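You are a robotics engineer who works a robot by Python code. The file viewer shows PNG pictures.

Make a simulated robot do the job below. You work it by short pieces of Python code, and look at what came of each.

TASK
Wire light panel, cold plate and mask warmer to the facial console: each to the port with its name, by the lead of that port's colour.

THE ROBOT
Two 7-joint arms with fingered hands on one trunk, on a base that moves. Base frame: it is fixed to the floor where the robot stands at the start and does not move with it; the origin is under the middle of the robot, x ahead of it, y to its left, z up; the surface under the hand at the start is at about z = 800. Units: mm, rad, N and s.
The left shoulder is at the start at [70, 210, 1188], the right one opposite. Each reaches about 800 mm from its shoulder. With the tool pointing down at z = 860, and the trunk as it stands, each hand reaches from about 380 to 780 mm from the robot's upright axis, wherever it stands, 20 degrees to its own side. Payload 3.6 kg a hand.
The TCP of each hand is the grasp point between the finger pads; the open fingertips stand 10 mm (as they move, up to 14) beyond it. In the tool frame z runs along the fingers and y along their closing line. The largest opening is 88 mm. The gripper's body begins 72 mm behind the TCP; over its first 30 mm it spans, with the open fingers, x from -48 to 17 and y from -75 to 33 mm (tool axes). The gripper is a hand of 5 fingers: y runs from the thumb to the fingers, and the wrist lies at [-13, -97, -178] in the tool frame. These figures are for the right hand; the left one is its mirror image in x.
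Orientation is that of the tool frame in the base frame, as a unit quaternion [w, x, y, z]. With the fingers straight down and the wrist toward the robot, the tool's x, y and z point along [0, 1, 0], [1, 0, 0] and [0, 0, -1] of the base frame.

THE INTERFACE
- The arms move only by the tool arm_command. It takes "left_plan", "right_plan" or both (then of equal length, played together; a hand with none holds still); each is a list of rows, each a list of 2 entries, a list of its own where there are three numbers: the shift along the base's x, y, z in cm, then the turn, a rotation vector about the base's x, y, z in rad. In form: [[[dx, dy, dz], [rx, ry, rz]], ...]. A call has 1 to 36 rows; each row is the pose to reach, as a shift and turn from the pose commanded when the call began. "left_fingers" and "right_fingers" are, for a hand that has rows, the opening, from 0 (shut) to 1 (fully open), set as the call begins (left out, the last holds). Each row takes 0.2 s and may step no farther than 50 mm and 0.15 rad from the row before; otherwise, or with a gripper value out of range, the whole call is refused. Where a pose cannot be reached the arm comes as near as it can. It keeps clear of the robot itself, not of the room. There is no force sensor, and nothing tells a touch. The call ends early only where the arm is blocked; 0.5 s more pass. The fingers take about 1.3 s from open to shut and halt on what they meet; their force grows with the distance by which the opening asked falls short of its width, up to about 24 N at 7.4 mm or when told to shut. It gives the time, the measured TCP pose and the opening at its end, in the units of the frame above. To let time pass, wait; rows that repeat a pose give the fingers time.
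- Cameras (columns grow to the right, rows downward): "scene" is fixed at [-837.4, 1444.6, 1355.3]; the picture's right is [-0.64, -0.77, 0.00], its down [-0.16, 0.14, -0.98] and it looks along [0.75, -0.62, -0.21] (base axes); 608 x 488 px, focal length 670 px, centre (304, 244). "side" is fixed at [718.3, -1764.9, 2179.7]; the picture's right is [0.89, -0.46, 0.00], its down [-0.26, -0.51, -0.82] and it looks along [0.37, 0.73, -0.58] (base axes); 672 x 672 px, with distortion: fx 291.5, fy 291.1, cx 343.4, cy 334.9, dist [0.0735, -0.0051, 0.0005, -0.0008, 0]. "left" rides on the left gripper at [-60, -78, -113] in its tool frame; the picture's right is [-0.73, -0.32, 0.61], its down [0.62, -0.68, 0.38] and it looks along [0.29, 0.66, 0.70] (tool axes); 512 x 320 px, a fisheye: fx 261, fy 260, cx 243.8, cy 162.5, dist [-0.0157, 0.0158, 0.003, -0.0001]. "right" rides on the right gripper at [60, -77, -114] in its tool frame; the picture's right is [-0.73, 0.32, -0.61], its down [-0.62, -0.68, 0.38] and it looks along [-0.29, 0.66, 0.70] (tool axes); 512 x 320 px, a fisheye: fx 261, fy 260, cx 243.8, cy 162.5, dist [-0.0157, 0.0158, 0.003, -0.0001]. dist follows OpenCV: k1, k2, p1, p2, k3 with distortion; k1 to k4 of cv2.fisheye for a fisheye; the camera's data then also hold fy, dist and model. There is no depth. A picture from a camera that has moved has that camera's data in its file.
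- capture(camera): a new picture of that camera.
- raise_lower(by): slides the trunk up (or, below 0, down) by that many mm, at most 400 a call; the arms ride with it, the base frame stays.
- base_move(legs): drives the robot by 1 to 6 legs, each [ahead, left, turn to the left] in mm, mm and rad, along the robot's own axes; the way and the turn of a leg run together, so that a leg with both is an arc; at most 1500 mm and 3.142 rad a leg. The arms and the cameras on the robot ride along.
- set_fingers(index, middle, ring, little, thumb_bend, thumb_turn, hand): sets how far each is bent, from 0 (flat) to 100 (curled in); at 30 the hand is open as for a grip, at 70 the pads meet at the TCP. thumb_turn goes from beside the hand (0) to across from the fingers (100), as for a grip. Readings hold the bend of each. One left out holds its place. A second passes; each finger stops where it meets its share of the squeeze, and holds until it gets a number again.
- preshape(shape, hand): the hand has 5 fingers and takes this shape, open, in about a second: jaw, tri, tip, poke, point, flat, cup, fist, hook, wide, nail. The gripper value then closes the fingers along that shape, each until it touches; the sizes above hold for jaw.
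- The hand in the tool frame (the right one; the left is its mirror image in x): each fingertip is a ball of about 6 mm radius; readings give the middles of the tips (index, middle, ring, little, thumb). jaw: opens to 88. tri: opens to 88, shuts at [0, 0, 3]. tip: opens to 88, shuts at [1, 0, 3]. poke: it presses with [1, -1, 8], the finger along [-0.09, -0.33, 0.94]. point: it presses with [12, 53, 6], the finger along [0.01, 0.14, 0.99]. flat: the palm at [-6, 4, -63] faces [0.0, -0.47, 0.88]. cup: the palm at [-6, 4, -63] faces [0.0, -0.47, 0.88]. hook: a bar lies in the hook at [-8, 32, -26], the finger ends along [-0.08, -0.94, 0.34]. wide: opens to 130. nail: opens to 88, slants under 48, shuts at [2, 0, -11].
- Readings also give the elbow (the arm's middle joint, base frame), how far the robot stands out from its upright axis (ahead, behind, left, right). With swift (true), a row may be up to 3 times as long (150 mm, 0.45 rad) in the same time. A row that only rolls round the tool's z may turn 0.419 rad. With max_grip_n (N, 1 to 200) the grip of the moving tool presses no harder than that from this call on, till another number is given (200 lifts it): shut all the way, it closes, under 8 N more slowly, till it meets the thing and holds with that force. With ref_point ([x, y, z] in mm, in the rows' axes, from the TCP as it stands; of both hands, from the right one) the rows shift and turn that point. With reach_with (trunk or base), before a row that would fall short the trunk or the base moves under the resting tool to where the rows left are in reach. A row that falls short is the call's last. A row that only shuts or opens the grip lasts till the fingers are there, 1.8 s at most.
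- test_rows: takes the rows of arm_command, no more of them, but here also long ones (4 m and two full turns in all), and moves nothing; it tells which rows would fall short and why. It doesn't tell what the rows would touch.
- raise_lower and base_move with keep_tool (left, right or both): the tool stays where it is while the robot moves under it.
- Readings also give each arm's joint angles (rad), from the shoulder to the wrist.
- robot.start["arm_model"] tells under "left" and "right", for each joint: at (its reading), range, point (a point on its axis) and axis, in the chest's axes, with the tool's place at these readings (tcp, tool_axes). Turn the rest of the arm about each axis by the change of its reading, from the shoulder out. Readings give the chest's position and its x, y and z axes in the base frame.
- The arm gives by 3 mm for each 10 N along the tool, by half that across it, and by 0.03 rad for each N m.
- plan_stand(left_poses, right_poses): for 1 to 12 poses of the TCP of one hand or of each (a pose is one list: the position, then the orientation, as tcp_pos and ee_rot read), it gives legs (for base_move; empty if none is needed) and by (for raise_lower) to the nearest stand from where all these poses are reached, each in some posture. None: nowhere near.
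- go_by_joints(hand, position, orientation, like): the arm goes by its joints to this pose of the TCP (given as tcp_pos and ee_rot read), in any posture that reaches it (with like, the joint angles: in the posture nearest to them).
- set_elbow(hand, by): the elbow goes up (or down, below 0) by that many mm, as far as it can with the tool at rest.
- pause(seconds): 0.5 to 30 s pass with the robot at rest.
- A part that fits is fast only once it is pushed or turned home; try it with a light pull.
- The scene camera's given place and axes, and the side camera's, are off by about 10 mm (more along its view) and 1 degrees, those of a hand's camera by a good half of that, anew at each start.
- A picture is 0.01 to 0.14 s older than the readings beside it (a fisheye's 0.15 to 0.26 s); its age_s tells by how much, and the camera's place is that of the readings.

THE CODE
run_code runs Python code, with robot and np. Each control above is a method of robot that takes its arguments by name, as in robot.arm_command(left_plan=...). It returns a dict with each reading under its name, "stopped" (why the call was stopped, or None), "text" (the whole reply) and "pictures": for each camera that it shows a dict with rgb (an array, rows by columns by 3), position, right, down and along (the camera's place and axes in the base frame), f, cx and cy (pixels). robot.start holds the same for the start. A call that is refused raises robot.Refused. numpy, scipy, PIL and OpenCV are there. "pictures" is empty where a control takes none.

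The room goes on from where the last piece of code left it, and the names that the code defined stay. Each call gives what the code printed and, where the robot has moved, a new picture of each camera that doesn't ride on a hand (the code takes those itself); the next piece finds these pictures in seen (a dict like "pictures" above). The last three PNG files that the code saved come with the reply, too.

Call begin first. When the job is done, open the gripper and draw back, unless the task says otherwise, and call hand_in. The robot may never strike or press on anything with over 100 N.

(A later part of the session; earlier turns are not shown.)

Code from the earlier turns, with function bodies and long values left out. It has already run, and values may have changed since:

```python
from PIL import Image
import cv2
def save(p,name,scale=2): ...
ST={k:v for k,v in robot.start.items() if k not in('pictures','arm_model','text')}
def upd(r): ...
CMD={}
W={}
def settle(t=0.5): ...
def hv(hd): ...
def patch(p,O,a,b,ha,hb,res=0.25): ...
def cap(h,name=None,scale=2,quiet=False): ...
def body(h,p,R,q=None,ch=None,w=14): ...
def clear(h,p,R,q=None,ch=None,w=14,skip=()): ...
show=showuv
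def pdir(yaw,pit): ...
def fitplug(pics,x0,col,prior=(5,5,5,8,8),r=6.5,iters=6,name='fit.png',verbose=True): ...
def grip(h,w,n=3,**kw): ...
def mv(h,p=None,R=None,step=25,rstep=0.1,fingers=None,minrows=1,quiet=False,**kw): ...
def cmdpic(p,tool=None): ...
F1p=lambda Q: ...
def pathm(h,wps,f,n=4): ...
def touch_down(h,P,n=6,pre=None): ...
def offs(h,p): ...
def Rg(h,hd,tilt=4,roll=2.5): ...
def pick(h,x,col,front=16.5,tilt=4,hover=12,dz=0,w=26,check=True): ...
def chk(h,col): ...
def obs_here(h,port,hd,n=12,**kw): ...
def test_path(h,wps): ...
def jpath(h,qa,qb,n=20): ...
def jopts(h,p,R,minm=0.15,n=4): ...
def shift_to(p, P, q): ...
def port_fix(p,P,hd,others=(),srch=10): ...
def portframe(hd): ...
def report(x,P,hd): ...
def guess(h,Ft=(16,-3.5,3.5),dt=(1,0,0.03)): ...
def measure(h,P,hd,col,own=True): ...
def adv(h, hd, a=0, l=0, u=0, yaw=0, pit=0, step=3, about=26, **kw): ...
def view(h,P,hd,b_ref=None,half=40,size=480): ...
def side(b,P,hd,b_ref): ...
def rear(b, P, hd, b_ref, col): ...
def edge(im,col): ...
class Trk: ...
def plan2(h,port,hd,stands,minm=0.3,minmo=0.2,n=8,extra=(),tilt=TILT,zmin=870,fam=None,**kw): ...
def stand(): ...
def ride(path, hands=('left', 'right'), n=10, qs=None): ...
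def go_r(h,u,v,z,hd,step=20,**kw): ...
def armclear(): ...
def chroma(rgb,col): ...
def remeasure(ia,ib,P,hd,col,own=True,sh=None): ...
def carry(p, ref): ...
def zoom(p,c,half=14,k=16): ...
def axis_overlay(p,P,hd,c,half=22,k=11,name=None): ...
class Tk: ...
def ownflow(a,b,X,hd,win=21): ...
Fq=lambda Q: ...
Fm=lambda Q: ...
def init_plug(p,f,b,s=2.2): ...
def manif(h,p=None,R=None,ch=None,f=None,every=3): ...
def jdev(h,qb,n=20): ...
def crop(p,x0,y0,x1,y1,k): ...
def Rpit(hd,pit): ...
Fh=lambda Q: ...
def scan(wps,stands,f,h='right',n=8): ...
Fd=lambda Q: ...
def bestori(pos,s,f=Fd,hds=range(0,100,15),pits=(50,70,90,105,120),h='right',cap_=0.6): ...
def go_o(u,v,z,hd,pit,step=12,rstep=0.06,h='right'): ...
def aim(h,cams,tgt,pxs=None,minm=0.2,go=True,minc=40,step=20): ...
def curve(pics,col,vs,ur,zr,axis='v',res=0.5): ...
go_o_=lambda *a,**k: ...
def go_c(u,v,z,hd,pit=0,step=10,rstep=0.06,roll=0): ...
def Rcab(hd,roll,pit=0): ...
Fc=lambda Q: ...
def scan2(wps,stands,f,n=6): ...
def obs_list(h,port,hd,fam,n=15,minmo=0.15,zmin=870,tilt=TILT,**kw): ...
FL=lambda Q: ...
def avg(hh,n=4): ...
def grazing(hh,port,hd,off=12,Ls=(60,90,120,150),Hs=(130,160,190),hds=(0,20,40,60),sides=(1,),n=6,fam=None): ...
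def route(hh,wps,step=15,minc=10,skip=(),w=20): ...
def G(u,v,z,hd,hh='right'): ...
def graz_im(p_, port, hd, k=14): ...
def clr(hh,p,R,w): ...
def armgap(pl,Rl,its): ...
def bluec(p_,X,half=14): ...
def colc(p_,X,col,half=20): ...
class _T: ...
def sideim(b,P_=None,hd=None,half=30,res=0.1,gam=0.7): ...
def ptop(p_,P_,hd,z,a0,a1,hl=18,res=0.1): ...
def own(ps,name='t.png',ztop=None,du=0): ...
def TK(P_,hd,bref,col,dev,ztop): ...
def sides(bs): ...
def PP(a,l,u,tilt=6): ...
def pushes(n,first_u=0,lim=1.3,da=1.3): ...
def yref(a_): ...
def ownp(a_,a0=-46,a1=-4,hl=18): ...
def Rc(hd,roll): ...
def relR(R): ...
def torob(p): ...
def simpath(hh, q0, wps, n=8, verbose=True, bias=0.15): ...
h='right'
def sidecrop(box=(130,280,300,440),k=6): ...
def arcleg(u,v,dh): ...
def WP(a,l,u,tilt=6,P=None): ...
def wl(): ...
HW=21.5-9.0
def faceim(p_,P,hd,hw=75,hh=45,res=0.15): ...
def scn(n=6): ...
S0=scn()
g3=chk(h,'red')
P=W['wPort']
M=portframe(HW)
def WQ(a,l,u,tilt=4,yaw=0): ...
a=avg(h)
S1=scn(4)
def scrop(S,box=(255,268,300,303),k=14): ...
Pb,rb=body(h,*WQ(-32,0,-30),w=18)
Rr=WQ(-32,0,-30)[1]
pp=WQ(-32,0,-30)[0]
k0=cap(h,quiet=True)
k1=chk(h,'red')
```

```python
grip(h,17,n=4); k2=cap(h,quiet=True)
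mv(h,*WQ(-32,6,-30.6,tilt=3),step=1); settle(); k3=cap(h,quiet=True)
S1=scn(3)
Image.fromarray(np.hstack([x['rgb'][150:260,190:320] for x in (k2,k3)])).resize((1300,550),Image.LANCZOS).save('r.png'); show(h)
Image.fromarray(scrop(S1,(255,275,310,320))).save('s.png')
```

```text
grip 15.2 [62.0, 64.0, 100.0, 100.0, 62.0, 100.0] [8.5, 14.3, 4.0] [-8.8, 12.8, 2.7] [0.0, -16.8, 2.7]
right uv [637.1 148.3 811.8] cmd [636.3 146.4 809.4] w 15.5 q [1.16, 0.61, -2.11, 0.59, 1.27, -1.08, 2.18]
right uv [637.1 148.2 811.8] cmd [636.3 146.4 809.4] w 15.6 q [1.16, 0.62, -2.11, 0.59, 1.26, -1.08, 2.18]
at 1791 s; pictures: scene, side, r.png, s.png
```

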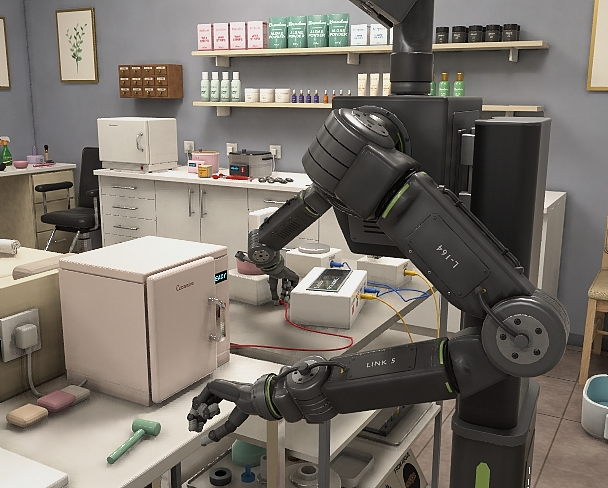

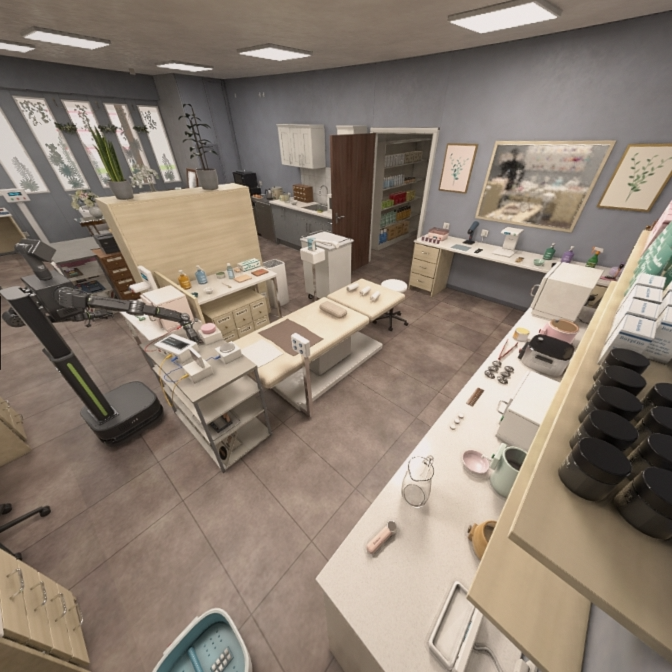

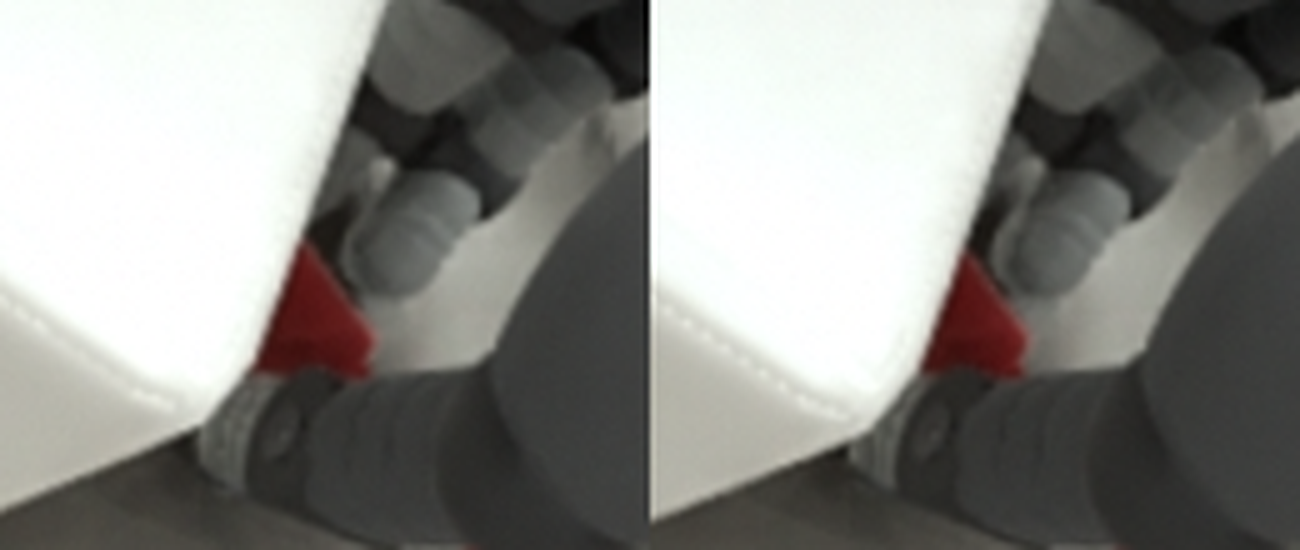

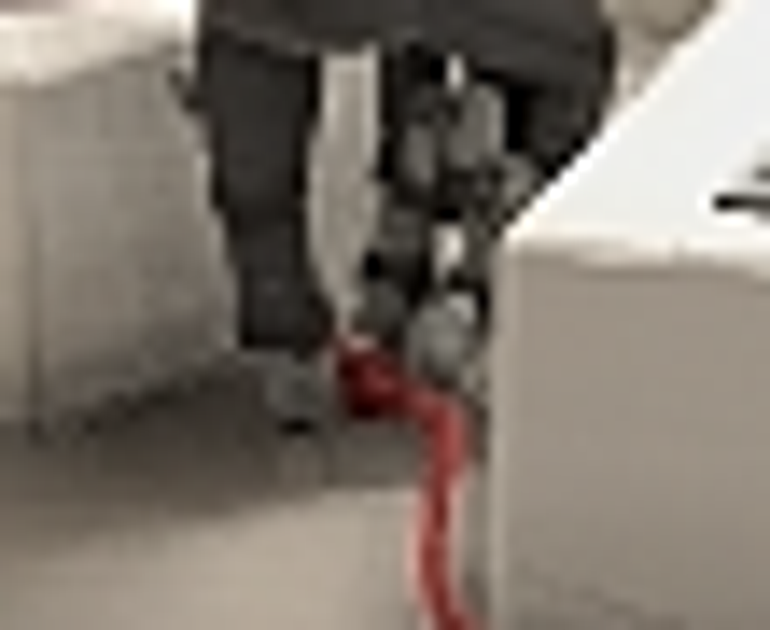

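```python
mv(h,*WQ(-32,6,-27.5,tilt=3),step=1); mv(h,*WQ(-28,6,-27.5,tilt=3),step=1); settle(); k2=cap(h,quiet=True)
touch_down(h,P+M.T@np.array([0,62,32.]),n=4)
k3=cap(h,quiet=True)
Image.fromarray(np.hstack([x['rgb'][150:260,190:320] for x in (k2,k3)])).resize((1300,550),Image.LANCZOS).save('r.png'); show(h)
S1=scn(3)
Image.fromarray(scrop(S1,(255,275,310,320))).save('s.png')
```

```text
right uv [636.5 147.4 812.8] cmd [636.3 146.4 812.5] w 15.6 q [1.17, 0.62, -2.11, 0.6, 1.26, -1.09, 2.18]
right uv [639.9 145.4 811.2] cmd [640.3 145.8 812.5] w 15.5 q [1.16, 0.6, -2.1, 0.55, 1.28, -1.08, 2.15]
 cmd z 811.5 read 811.9 moved 0.65 (1.58, -1.17)
 cmd z 810.5 read 810.6 moved 0.18 (0.39, -0.43)
right uv [639.6 145.8 810.6] cmd [640.3 145.8 810.5] w 18.3 q [1.15, 0.59, -2.09, 0.54, 1.28, -1.08, 2.14]
at 1797 s; pictures: scene, side, r.png, s.png
```

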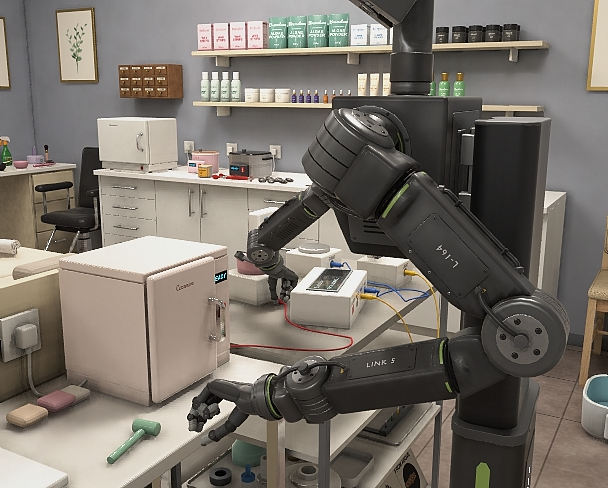

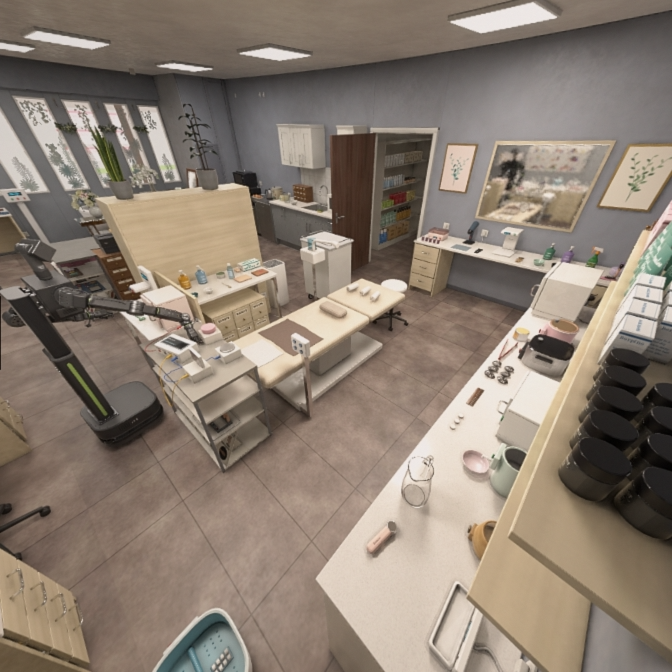

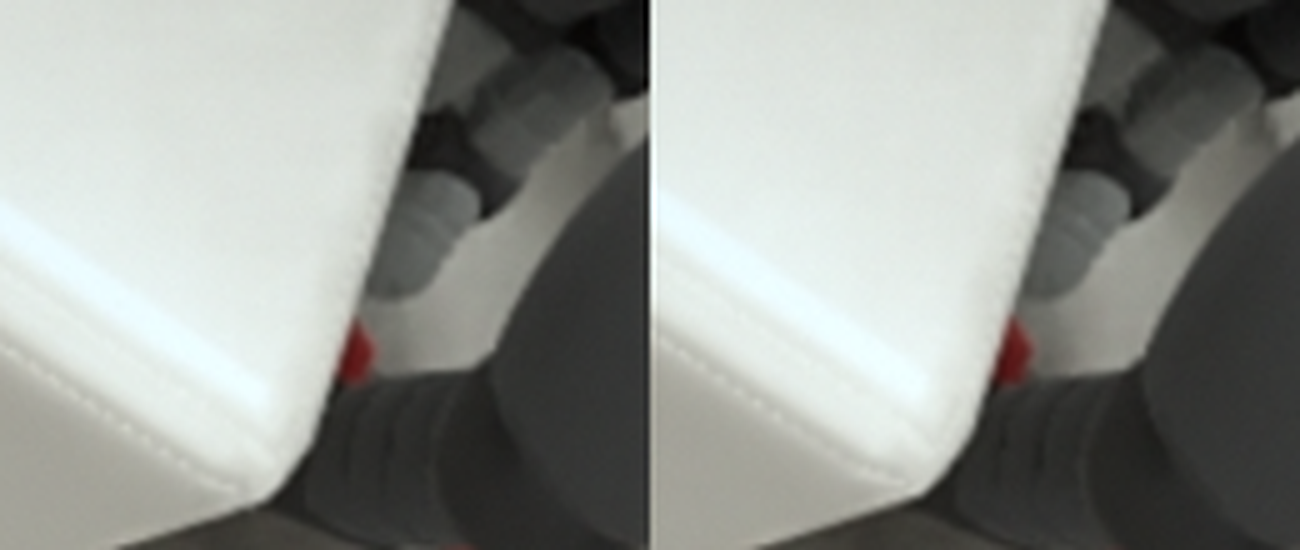

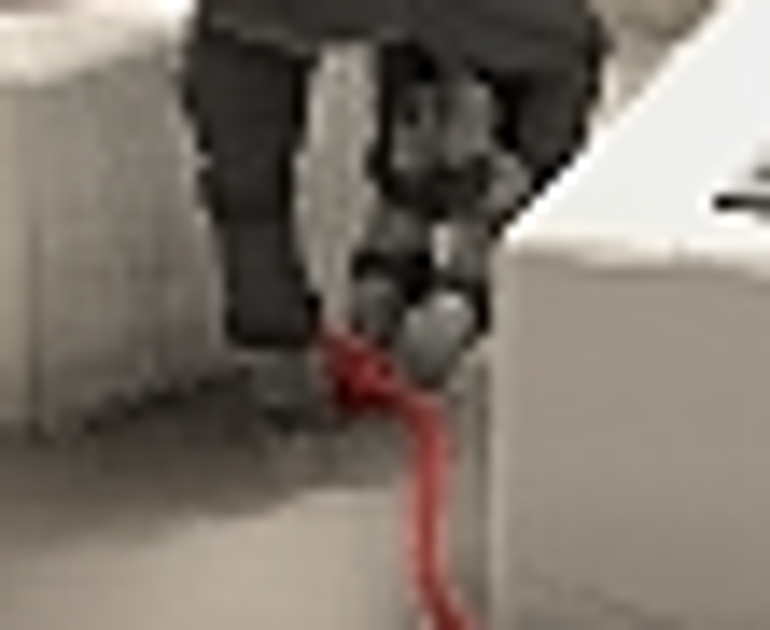

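```python
def prect(p_,z,a0,a1,l0,l1,res=0.15,P_=None,hd=None,usecmd=True,grid=5):
    P_=P if P_ is None else P_; hd=HW if hd is None else hd
    q_=cmdpic(p_,p_['cmd']) if usecmd else p_
    c=P_+hv(hd)*(a0+a1)/2+hv(hd+90)*(l0+l1)/2; c=np.array([c[0],c[1],z])
    im=patch(q_,c,-hv(hd+90),-hv(hd),(l1-l0)/2,(a1-a0)/2,res)[0]; ov=im.copy()
    for a_ in range(int(np.ceil(a0/grid))*grid,int(a1)+1,grid):
        r_=int(round((a1-a_)/res)); cv2.line(ov,(0,r_),(im.shape[1],r_),(0,255,0) if a_==0 else (0,0,255),1)
    for l_ in range(int(np.ceil(l0/grid))*grid,int(l1)+1,grid):
        c_=int(round((l1-l_)/res)); cv2.line(ov,(c_,0),(c_,im.shape[0]),(0,255,0) if l_==0 else (0,0,255),1)
    im=cv2.addWeighted(im,.7,ov,.3,0)
    for a_ in range(int(np.ceil(a0/10))*10,int(a1)+1,10): cv2.putText(im,'%d'%a_,(2,int((a1-a_)/res)+4),0,0.4,(200,0,200),1)
    for l_ in range(int(np.ceil(l0/10))*10,int(l1)+1,10): cv2.putText(im,'%d'%l_,(int((l1-l_)/res)-8,12),0,0.4,(200,0,200),1)
    return im
k3=avg(h); k3['cmd']=CMD[h]
Image.fromarray(np.vstack([prect(k3,872,-20,30,-70,80),prect(k3,806.5,-60,-10,-70,80)])).save('t.png')
save(k3,'r.png')
```

```text
at 1797 s; pictures: t.png, r.png
```

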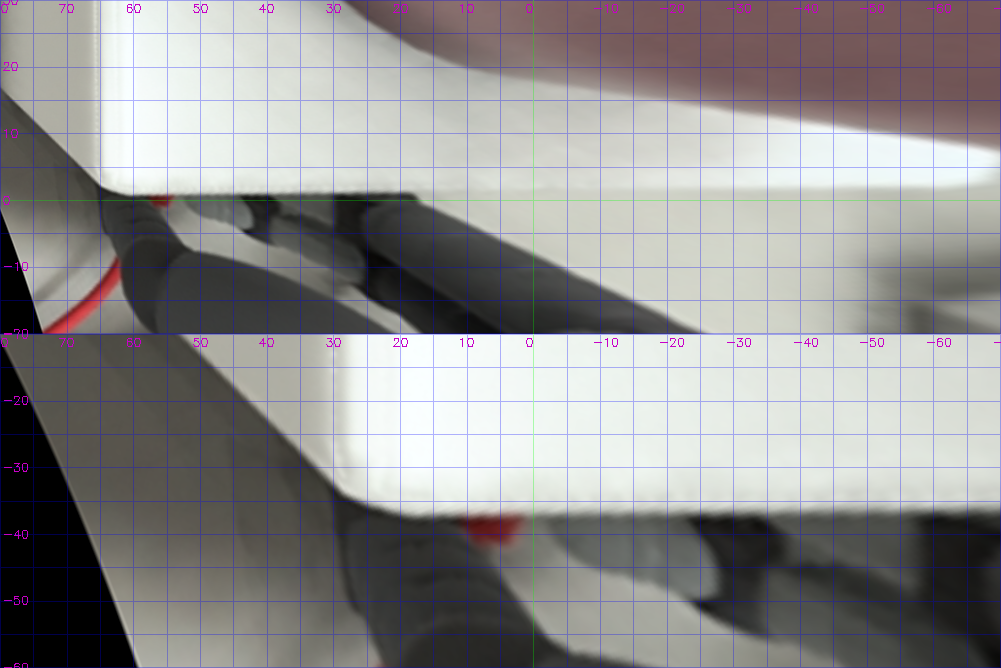

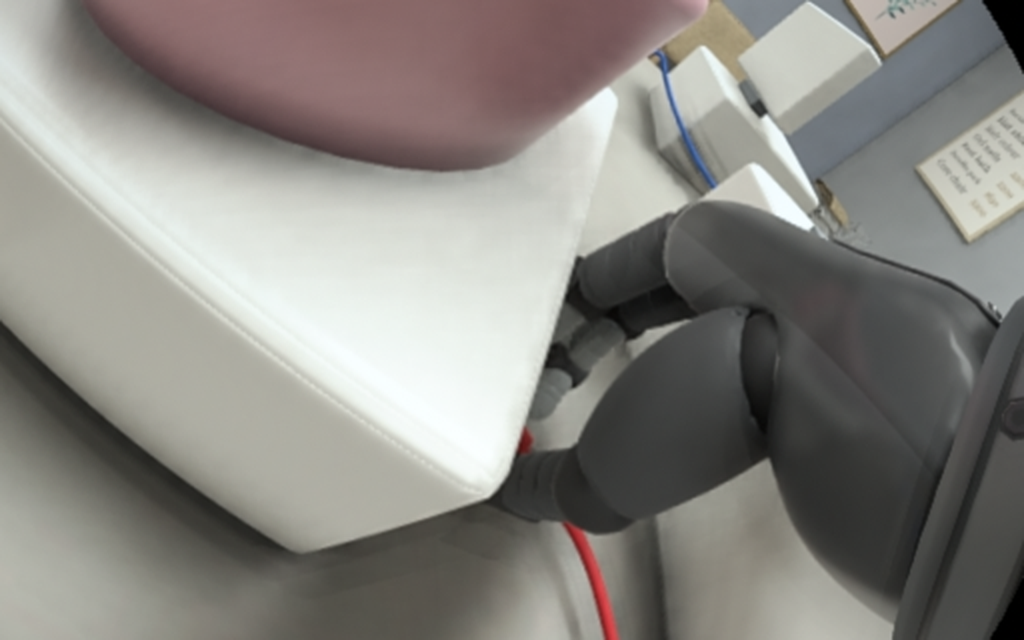

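```python
mv(h,*WQ(-25.3,6,-28.5,tilt=3),step=1,quiet=True); mv(h,*WQ(-25.3,6.5,-30.5,tilt=3),step=1); settle(); show(h)
grip(h,0,n=8,max_grip_n=8)
mv(h,*WQ(-30,6.5,-28,tilt=3),step=1.5,quiet=True)
mv(h,*WQ(-34,6,3,tilt=4),step=3)
g6=chk(h,'red'); print(ST['right_fingertips'])
S1=scn(4)
Image.fromarray(np.hstack([scrop(S0),scrop(S1)])).save('s.png')
```

```text
right uv [642.3 146.5 811.8] cmd [643.  145.9 809.5] w 13.5 q [1.13, 0.56, -2.08, 0.46, 1.3, -1.07, 2.1]
right uv [642.2 146.6 810.9] cmd [643.  145.9 809.5] w 18.6 q [1.13, 0.56, -2.08, 0.46, 1.3, -1.07, 2.1]
grip 11.7 [64.0, 70.0, 100.0, 100.0, 63.0, 100.0] [7.0, 13.1, 3.2] [-8.7, 5.8, 3.0] [0.4, -14.1, 2.6]
right uv [633.9 149.6 842.6] cmd [634.4 146.7 843. ] w 11.3 q [1.28, 0.74, -2.12, 0.85, 1.19, -1.15, 2.28]
in hand: F [13.7  3.4  3.4] on y=-2.5: [17.  -2.5 -4.5] dir [0.941, 0.008, -0.338]
   width 11.3
[[6.4, 11.8, 2.9], [-7.8, 6.4, 2.9], [-21.4, -4.0, -54.6], [-31.4, -5.2, -59.2], [0.4, -14.1, 2.6]]
at 1805 s; pictures: scene, side, fit.png, s.png
```

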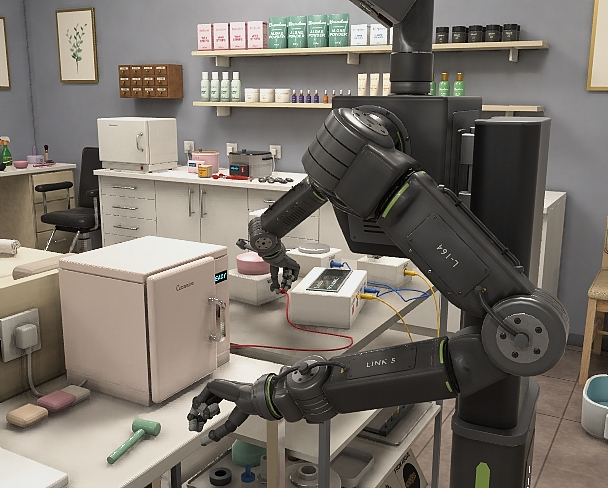

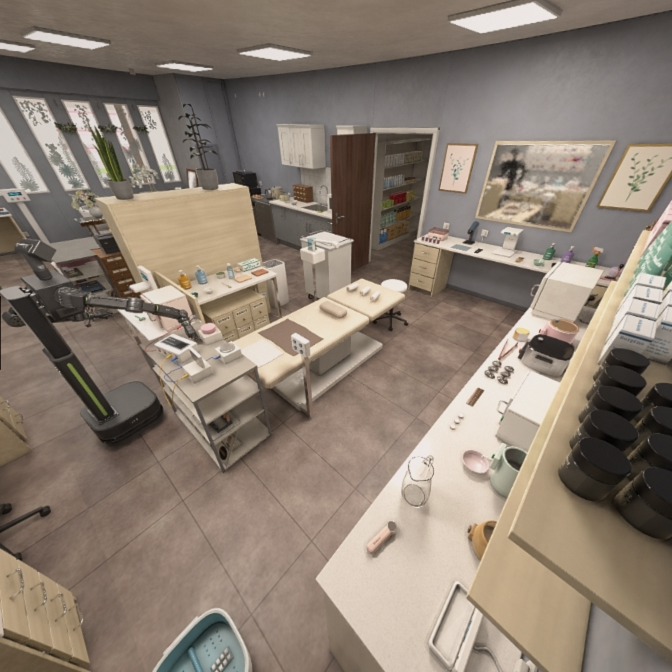

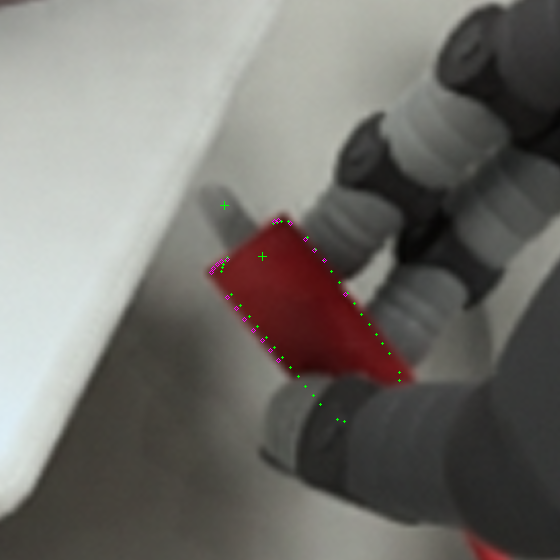

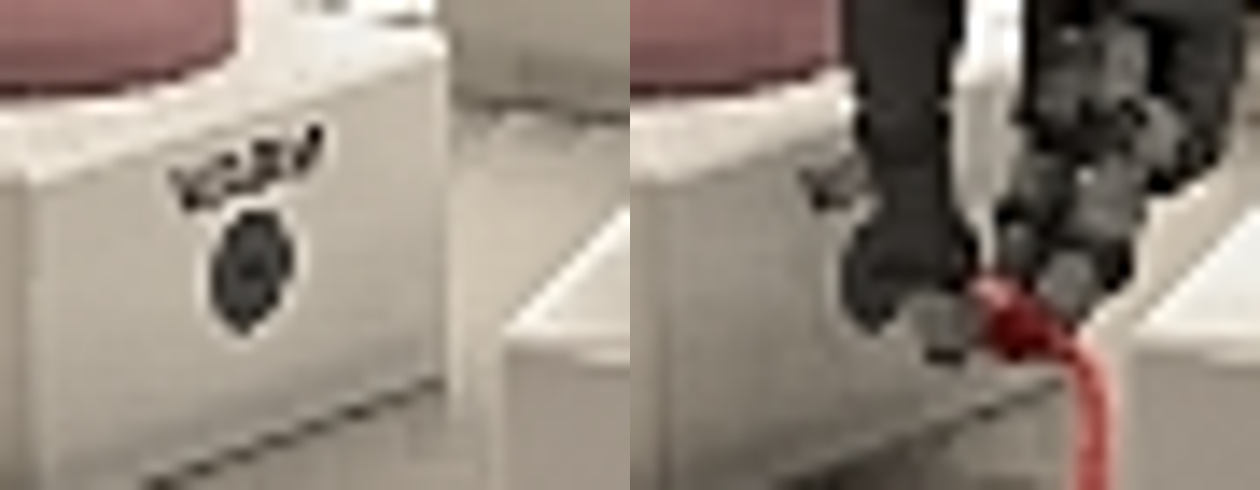

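```python
mv(h,*WQ(-34,16,-10,tilt=3),step=3,quiet=True); mv(h,*WQ(-36,16,-28.5,tilt=3),step=2)
print(clear(h,*WQ(-36,16,-28.5,tilt=3),w=10,skip=('table',)))
k2=cap(h,quiet=True); print(ST['right_bend'],ST['right_fingertips'])
save(k2,'r.png')
```

```text
right uv [633.7 158.  812.1] cmd [633.9 156.9 811.5] w 8.8 q [1.18, 0.64, -2.09, 0.68, 1.22, -1.12, 2.23]
[(10.0, 'console', 28), (18.0, 'warm', 4), (30.0, 'pot', 32)]
[64.0, 69.0, 100.0, 100.0, 64.0, 100.0] [[7.4, 11.6, 3.7], [-8.7, 7.1, 4.5], [-22.1, -3.9, -55.5], [-31.4, -5.2, -59.2], [0.4, -14.1, 2.6]]
at 1809 s; pictures: scene, side, r.png
```

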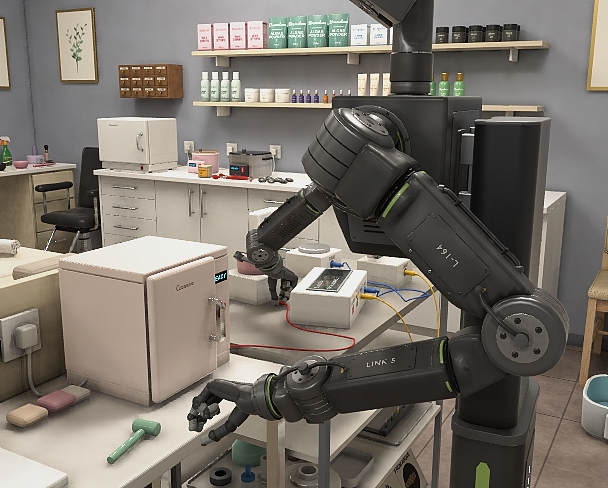

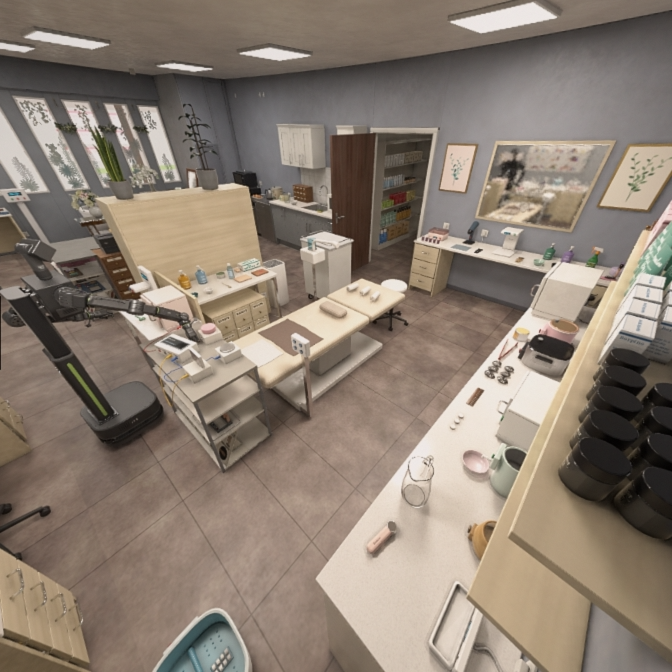

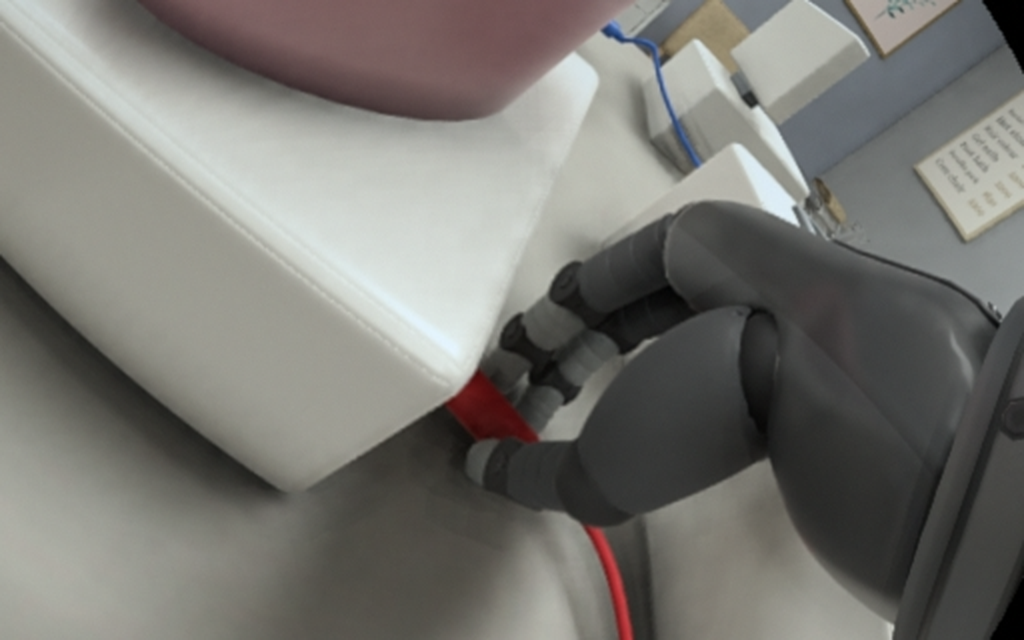

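```python
ks=[k2]
for args in [dict(index=66,middle=67),dict(index=68,middle=65.5)]:
    r=upd(robot.set_fingers(hand=h,**args)); print(r['stopped'],ST['right_bend'],ST['right_width'],[ST['right_fingertips'][i] for i in (0,1,4)])
    ks.append(cap(h,quiet=True))
Image.fromarray(np.hstack([x['rgb'][150:260,200:300] for x in ks])).resize((1350,495),Image.LANCZOS).save('r.png')
```

```text
None [63.0, 65.0, 100.0, 100.0, 64.0, 100.0] 9.5 [[5.1, 12.4, 4.3], [-6.7, 11.6, 4.2], [-1.0, -10.9, 1.1]]
None [60.0, 63.0, 100.0, 100.0, 64.0, 100.0] 9.5 [[5.5, 14.4, 5.4], [-10.1, 13.3, 3.7], [-0.9, -8.9, 1.5]]
at 1811 s; pictures: scene, side, r.png
```

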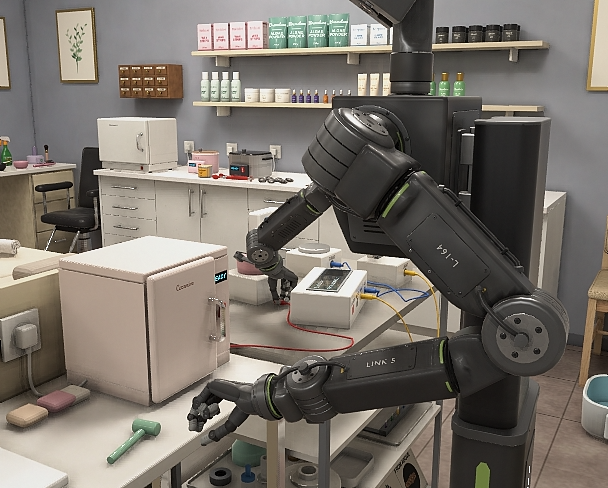

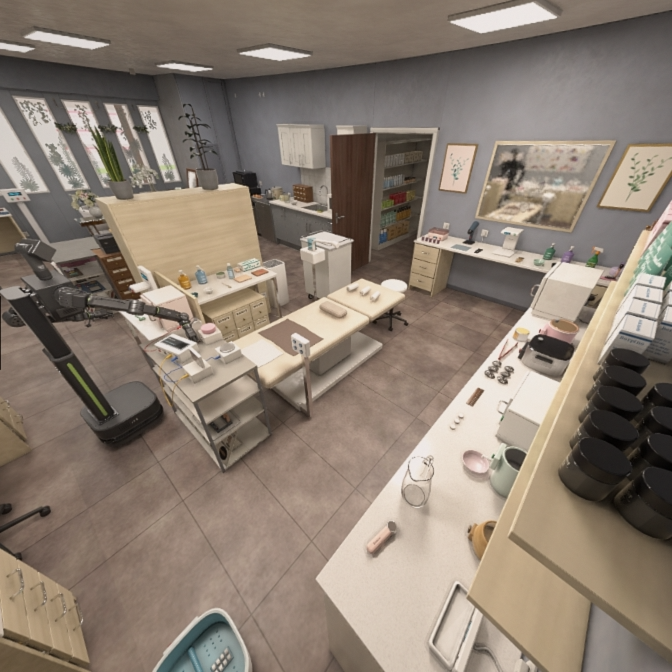

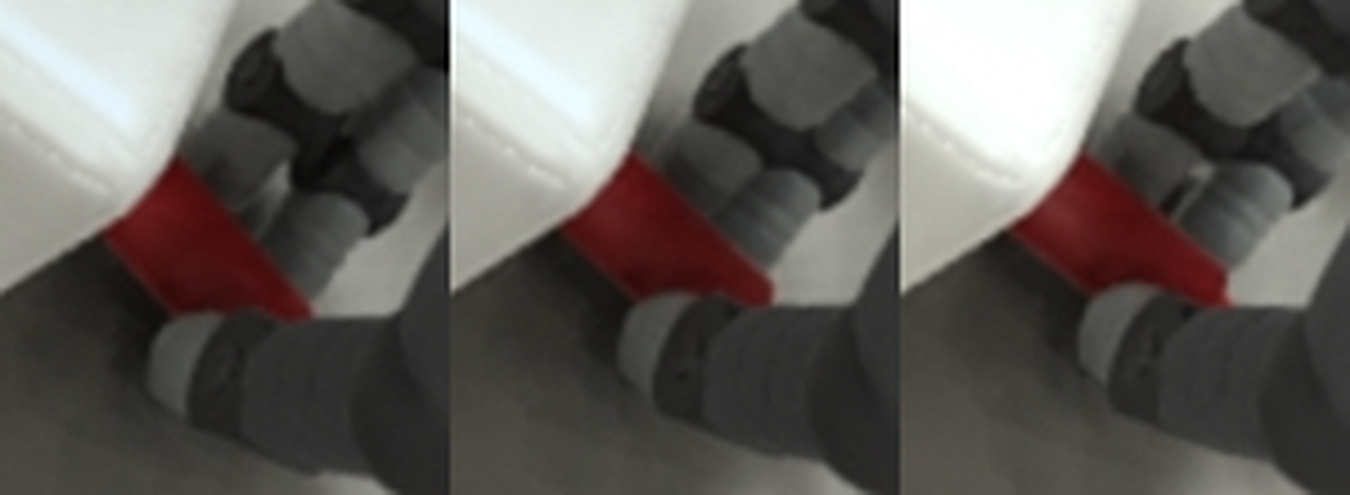

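```python
mv(h,*WQ(-36,16,-20,tilt=3),step=2,quiet=True)
k4=cap(h,quiet=True); print(ST['right_width'],[ST['right_fingertips'][i] for i in (0,1,4)])
mv(h,*WQ(-35,12,3,tilt=3),step=3)
settle(); g7=cap(h,quiet=True)
def inh(p_,yaw0=0,pr=(4,4,4,5,8)):
    t,R=p_['cmd']; q=cmdpic(p_,(t,R)); ft=np.array(p_['st'][h+'_fingertips']); y0=((ft[0,1]+ft[1,1])/2+ft[4,1])/2
    d=R@np.array([np.cos(np.radians(yaw0)),np.sin(np.radians(yaw0)),0.05]); d/=np.linalg.norm(d); F=t+R@[0,y0,4]+d*16.5
    x=np.array(list(F)+[np.degrees(np.arctan2(d[1],d[0])),np.degrees(np.arcsin(d[2]))])
    x=fitplug([q],x,'red',prior=pr,verbose=False)
    Ft=R.T@(x[:3]-t); print('F',Ft,'y0 %.1f'%y0,'dir',(R.T@pdir(x[3],x[4])).round(3).tolist(),'finger yaw %.1f'%np.degrees(np.arctan2(ft[0,1]-ft[1,1],ft[0,0]-ft[1,0])),'w',p_['st'][h+'_width']); report(x,P,HW); return x
x=inh(g7,3); print([ST['right_fingertips'][i] for i in (0,1,4)])
S1=scn(4)
Image.fromarray(np.hstack([scrop(S0),scrop(S1)])).save('s.png')
```

```text
9.5 [[5.5, 14.4, 5.4], [-10.1, 13.3, 3.7], [-1.1, -9.4, 1.3]]
right uv [634.2 154.4 844.3] cmd [634.3 152.8 843. ] w 9.8 q [1.27, 0.74, -2.09, 0.85, 1.18, -1.19, 2.26]
F [17.3  3.4  3.7] y0 2.1 dir [0.996, 0.084, -0.026] finger yaw 4.0 w 9.7
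   F (ahead,left,up) [-17.5   8.5   0.4] tip [-7.6  7.7  1.2] yaw err -4.6 pitch 4.7
[[5.5, 14.4, 5.4], [-10.1, 13.3, 3.7], [0.2, -9.7, 1.6]]
at 1815 s; pictures: scene, side, fit.png, s.png
```

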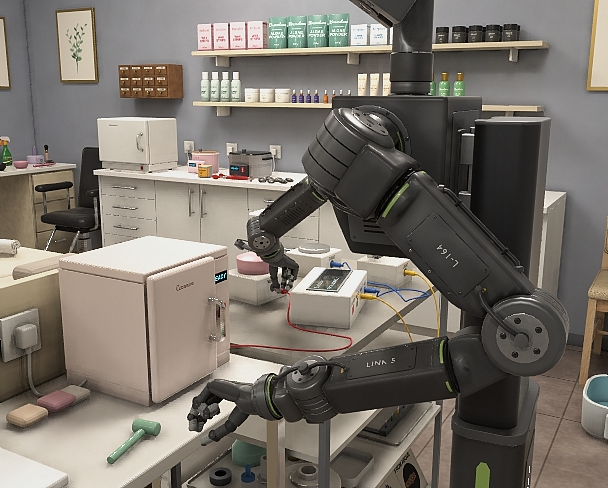

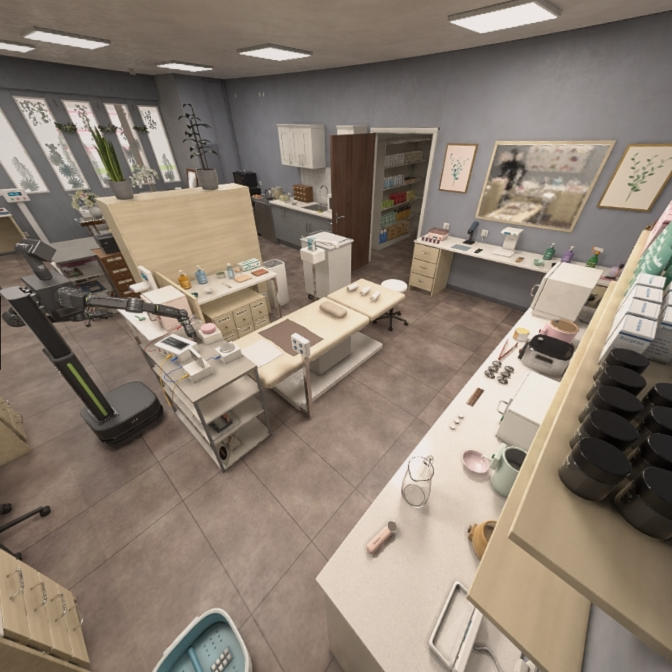

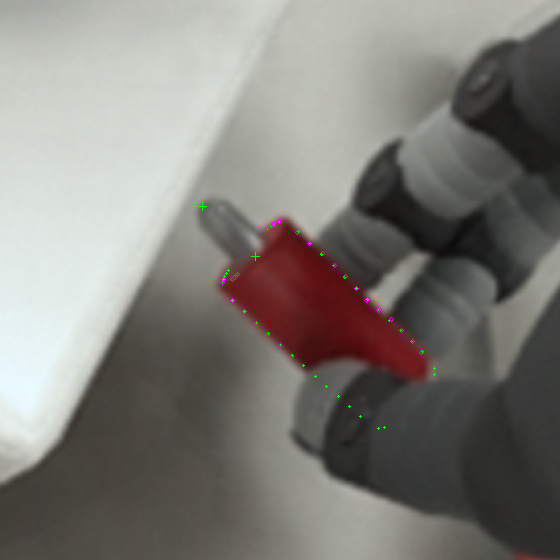

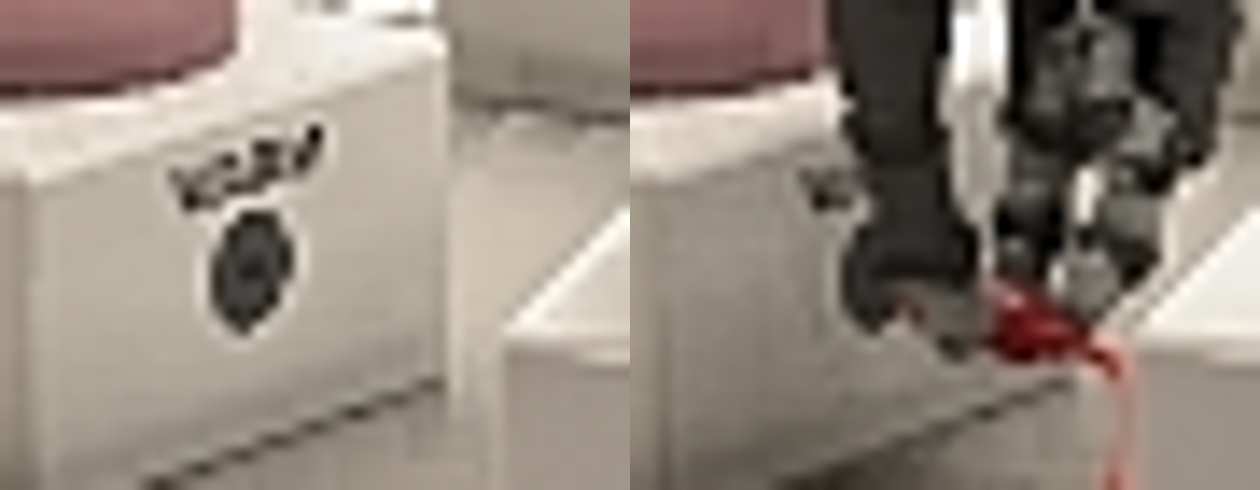

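```python
g8=avg(h,6); g8['cmd']=CMD[h]
def zoom(p_,box=(200,165,280,235),k=8,gam=0.6):
    im=p_['rgb'][box[1]:box[3],box[0]:box[2]].astype(np.float32)
    im=(255*(im/255.)**gam).astype(np.uint8)
    return np.array(Image.fromarray(im).resize(((box[2]-box[0])*k,(box[3]-box[1])*k),Image.BICUBIC))
Image.fromarray(np.vstack([np.hstack([zoom(g3),zoom(ks[2])]),np.hstack([zoom(k4),zoom(g8)])])).save('r.png')
```

```text
at 1815 s; pictures: r.png
```

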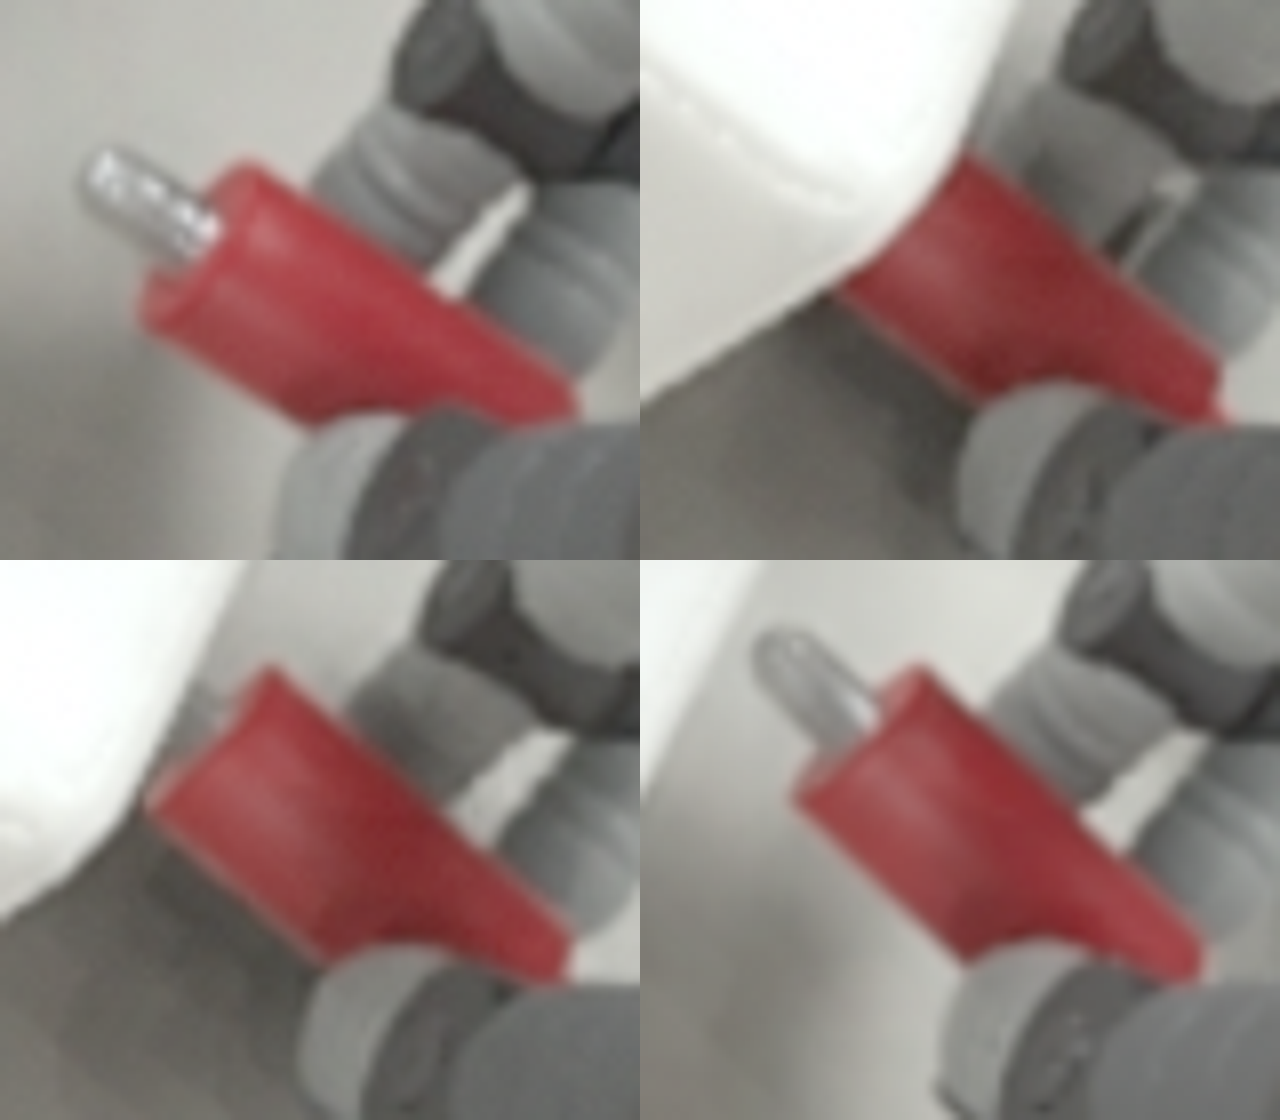

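```python
g8['st']=dict(ST)
x=inh(g8,10.5,pr=(4,4,4,1.5,8))
YW=7
mv(h,*WQ(-34,3,3.2,tilt=3,yaw=YW),step=2,rstep=0.03)
settle(); g9=avg(h,6); g9['cmd']=CMD[h]; g9['st']=dict(ST)
x=inh(g9,10.5,pr=(4,4,4,1.5,8))
Image.fromarray(np.vstack([prect(g9,872,-15,25,-75,75),prect(g9,840,-50,5,-75,75)])).save('t.png')
S1=scn(4)
Image.fromarray(np.hstack([scrop(S0),scrop(S1)])).save('s.png')
```

```text
F [17.5  4.1  4.6] y0 2.1 dir [0.983, 0.168, 0.079] finger yaw 4.0 w 9.7
   F (ahead,left,up) [-17.3   7.7  -0.5] tip [-7.4  6.  -0.7] yaw err -9.7 pitch -1.1
right uv [632.8 143.  842.6] cmd [633.9 143.8 843.2] w 9.7 q [1.28, 0.79, -2.11, 0.92, 1.11, -1.11, 2.22]
F [17.6  4.1  4.2] y0 2.1 dir [0.985, 0.164, 0.053] finger yaw 4.0 w 9.7
   F (ahead,left,up) [-15.8   1.    0.1] tip [-5.8  0.5  0.1] yaw err -2.4 pitch 0.3
at 1817 s; pictures: scene, side, fit.png, t.png, s.png
```

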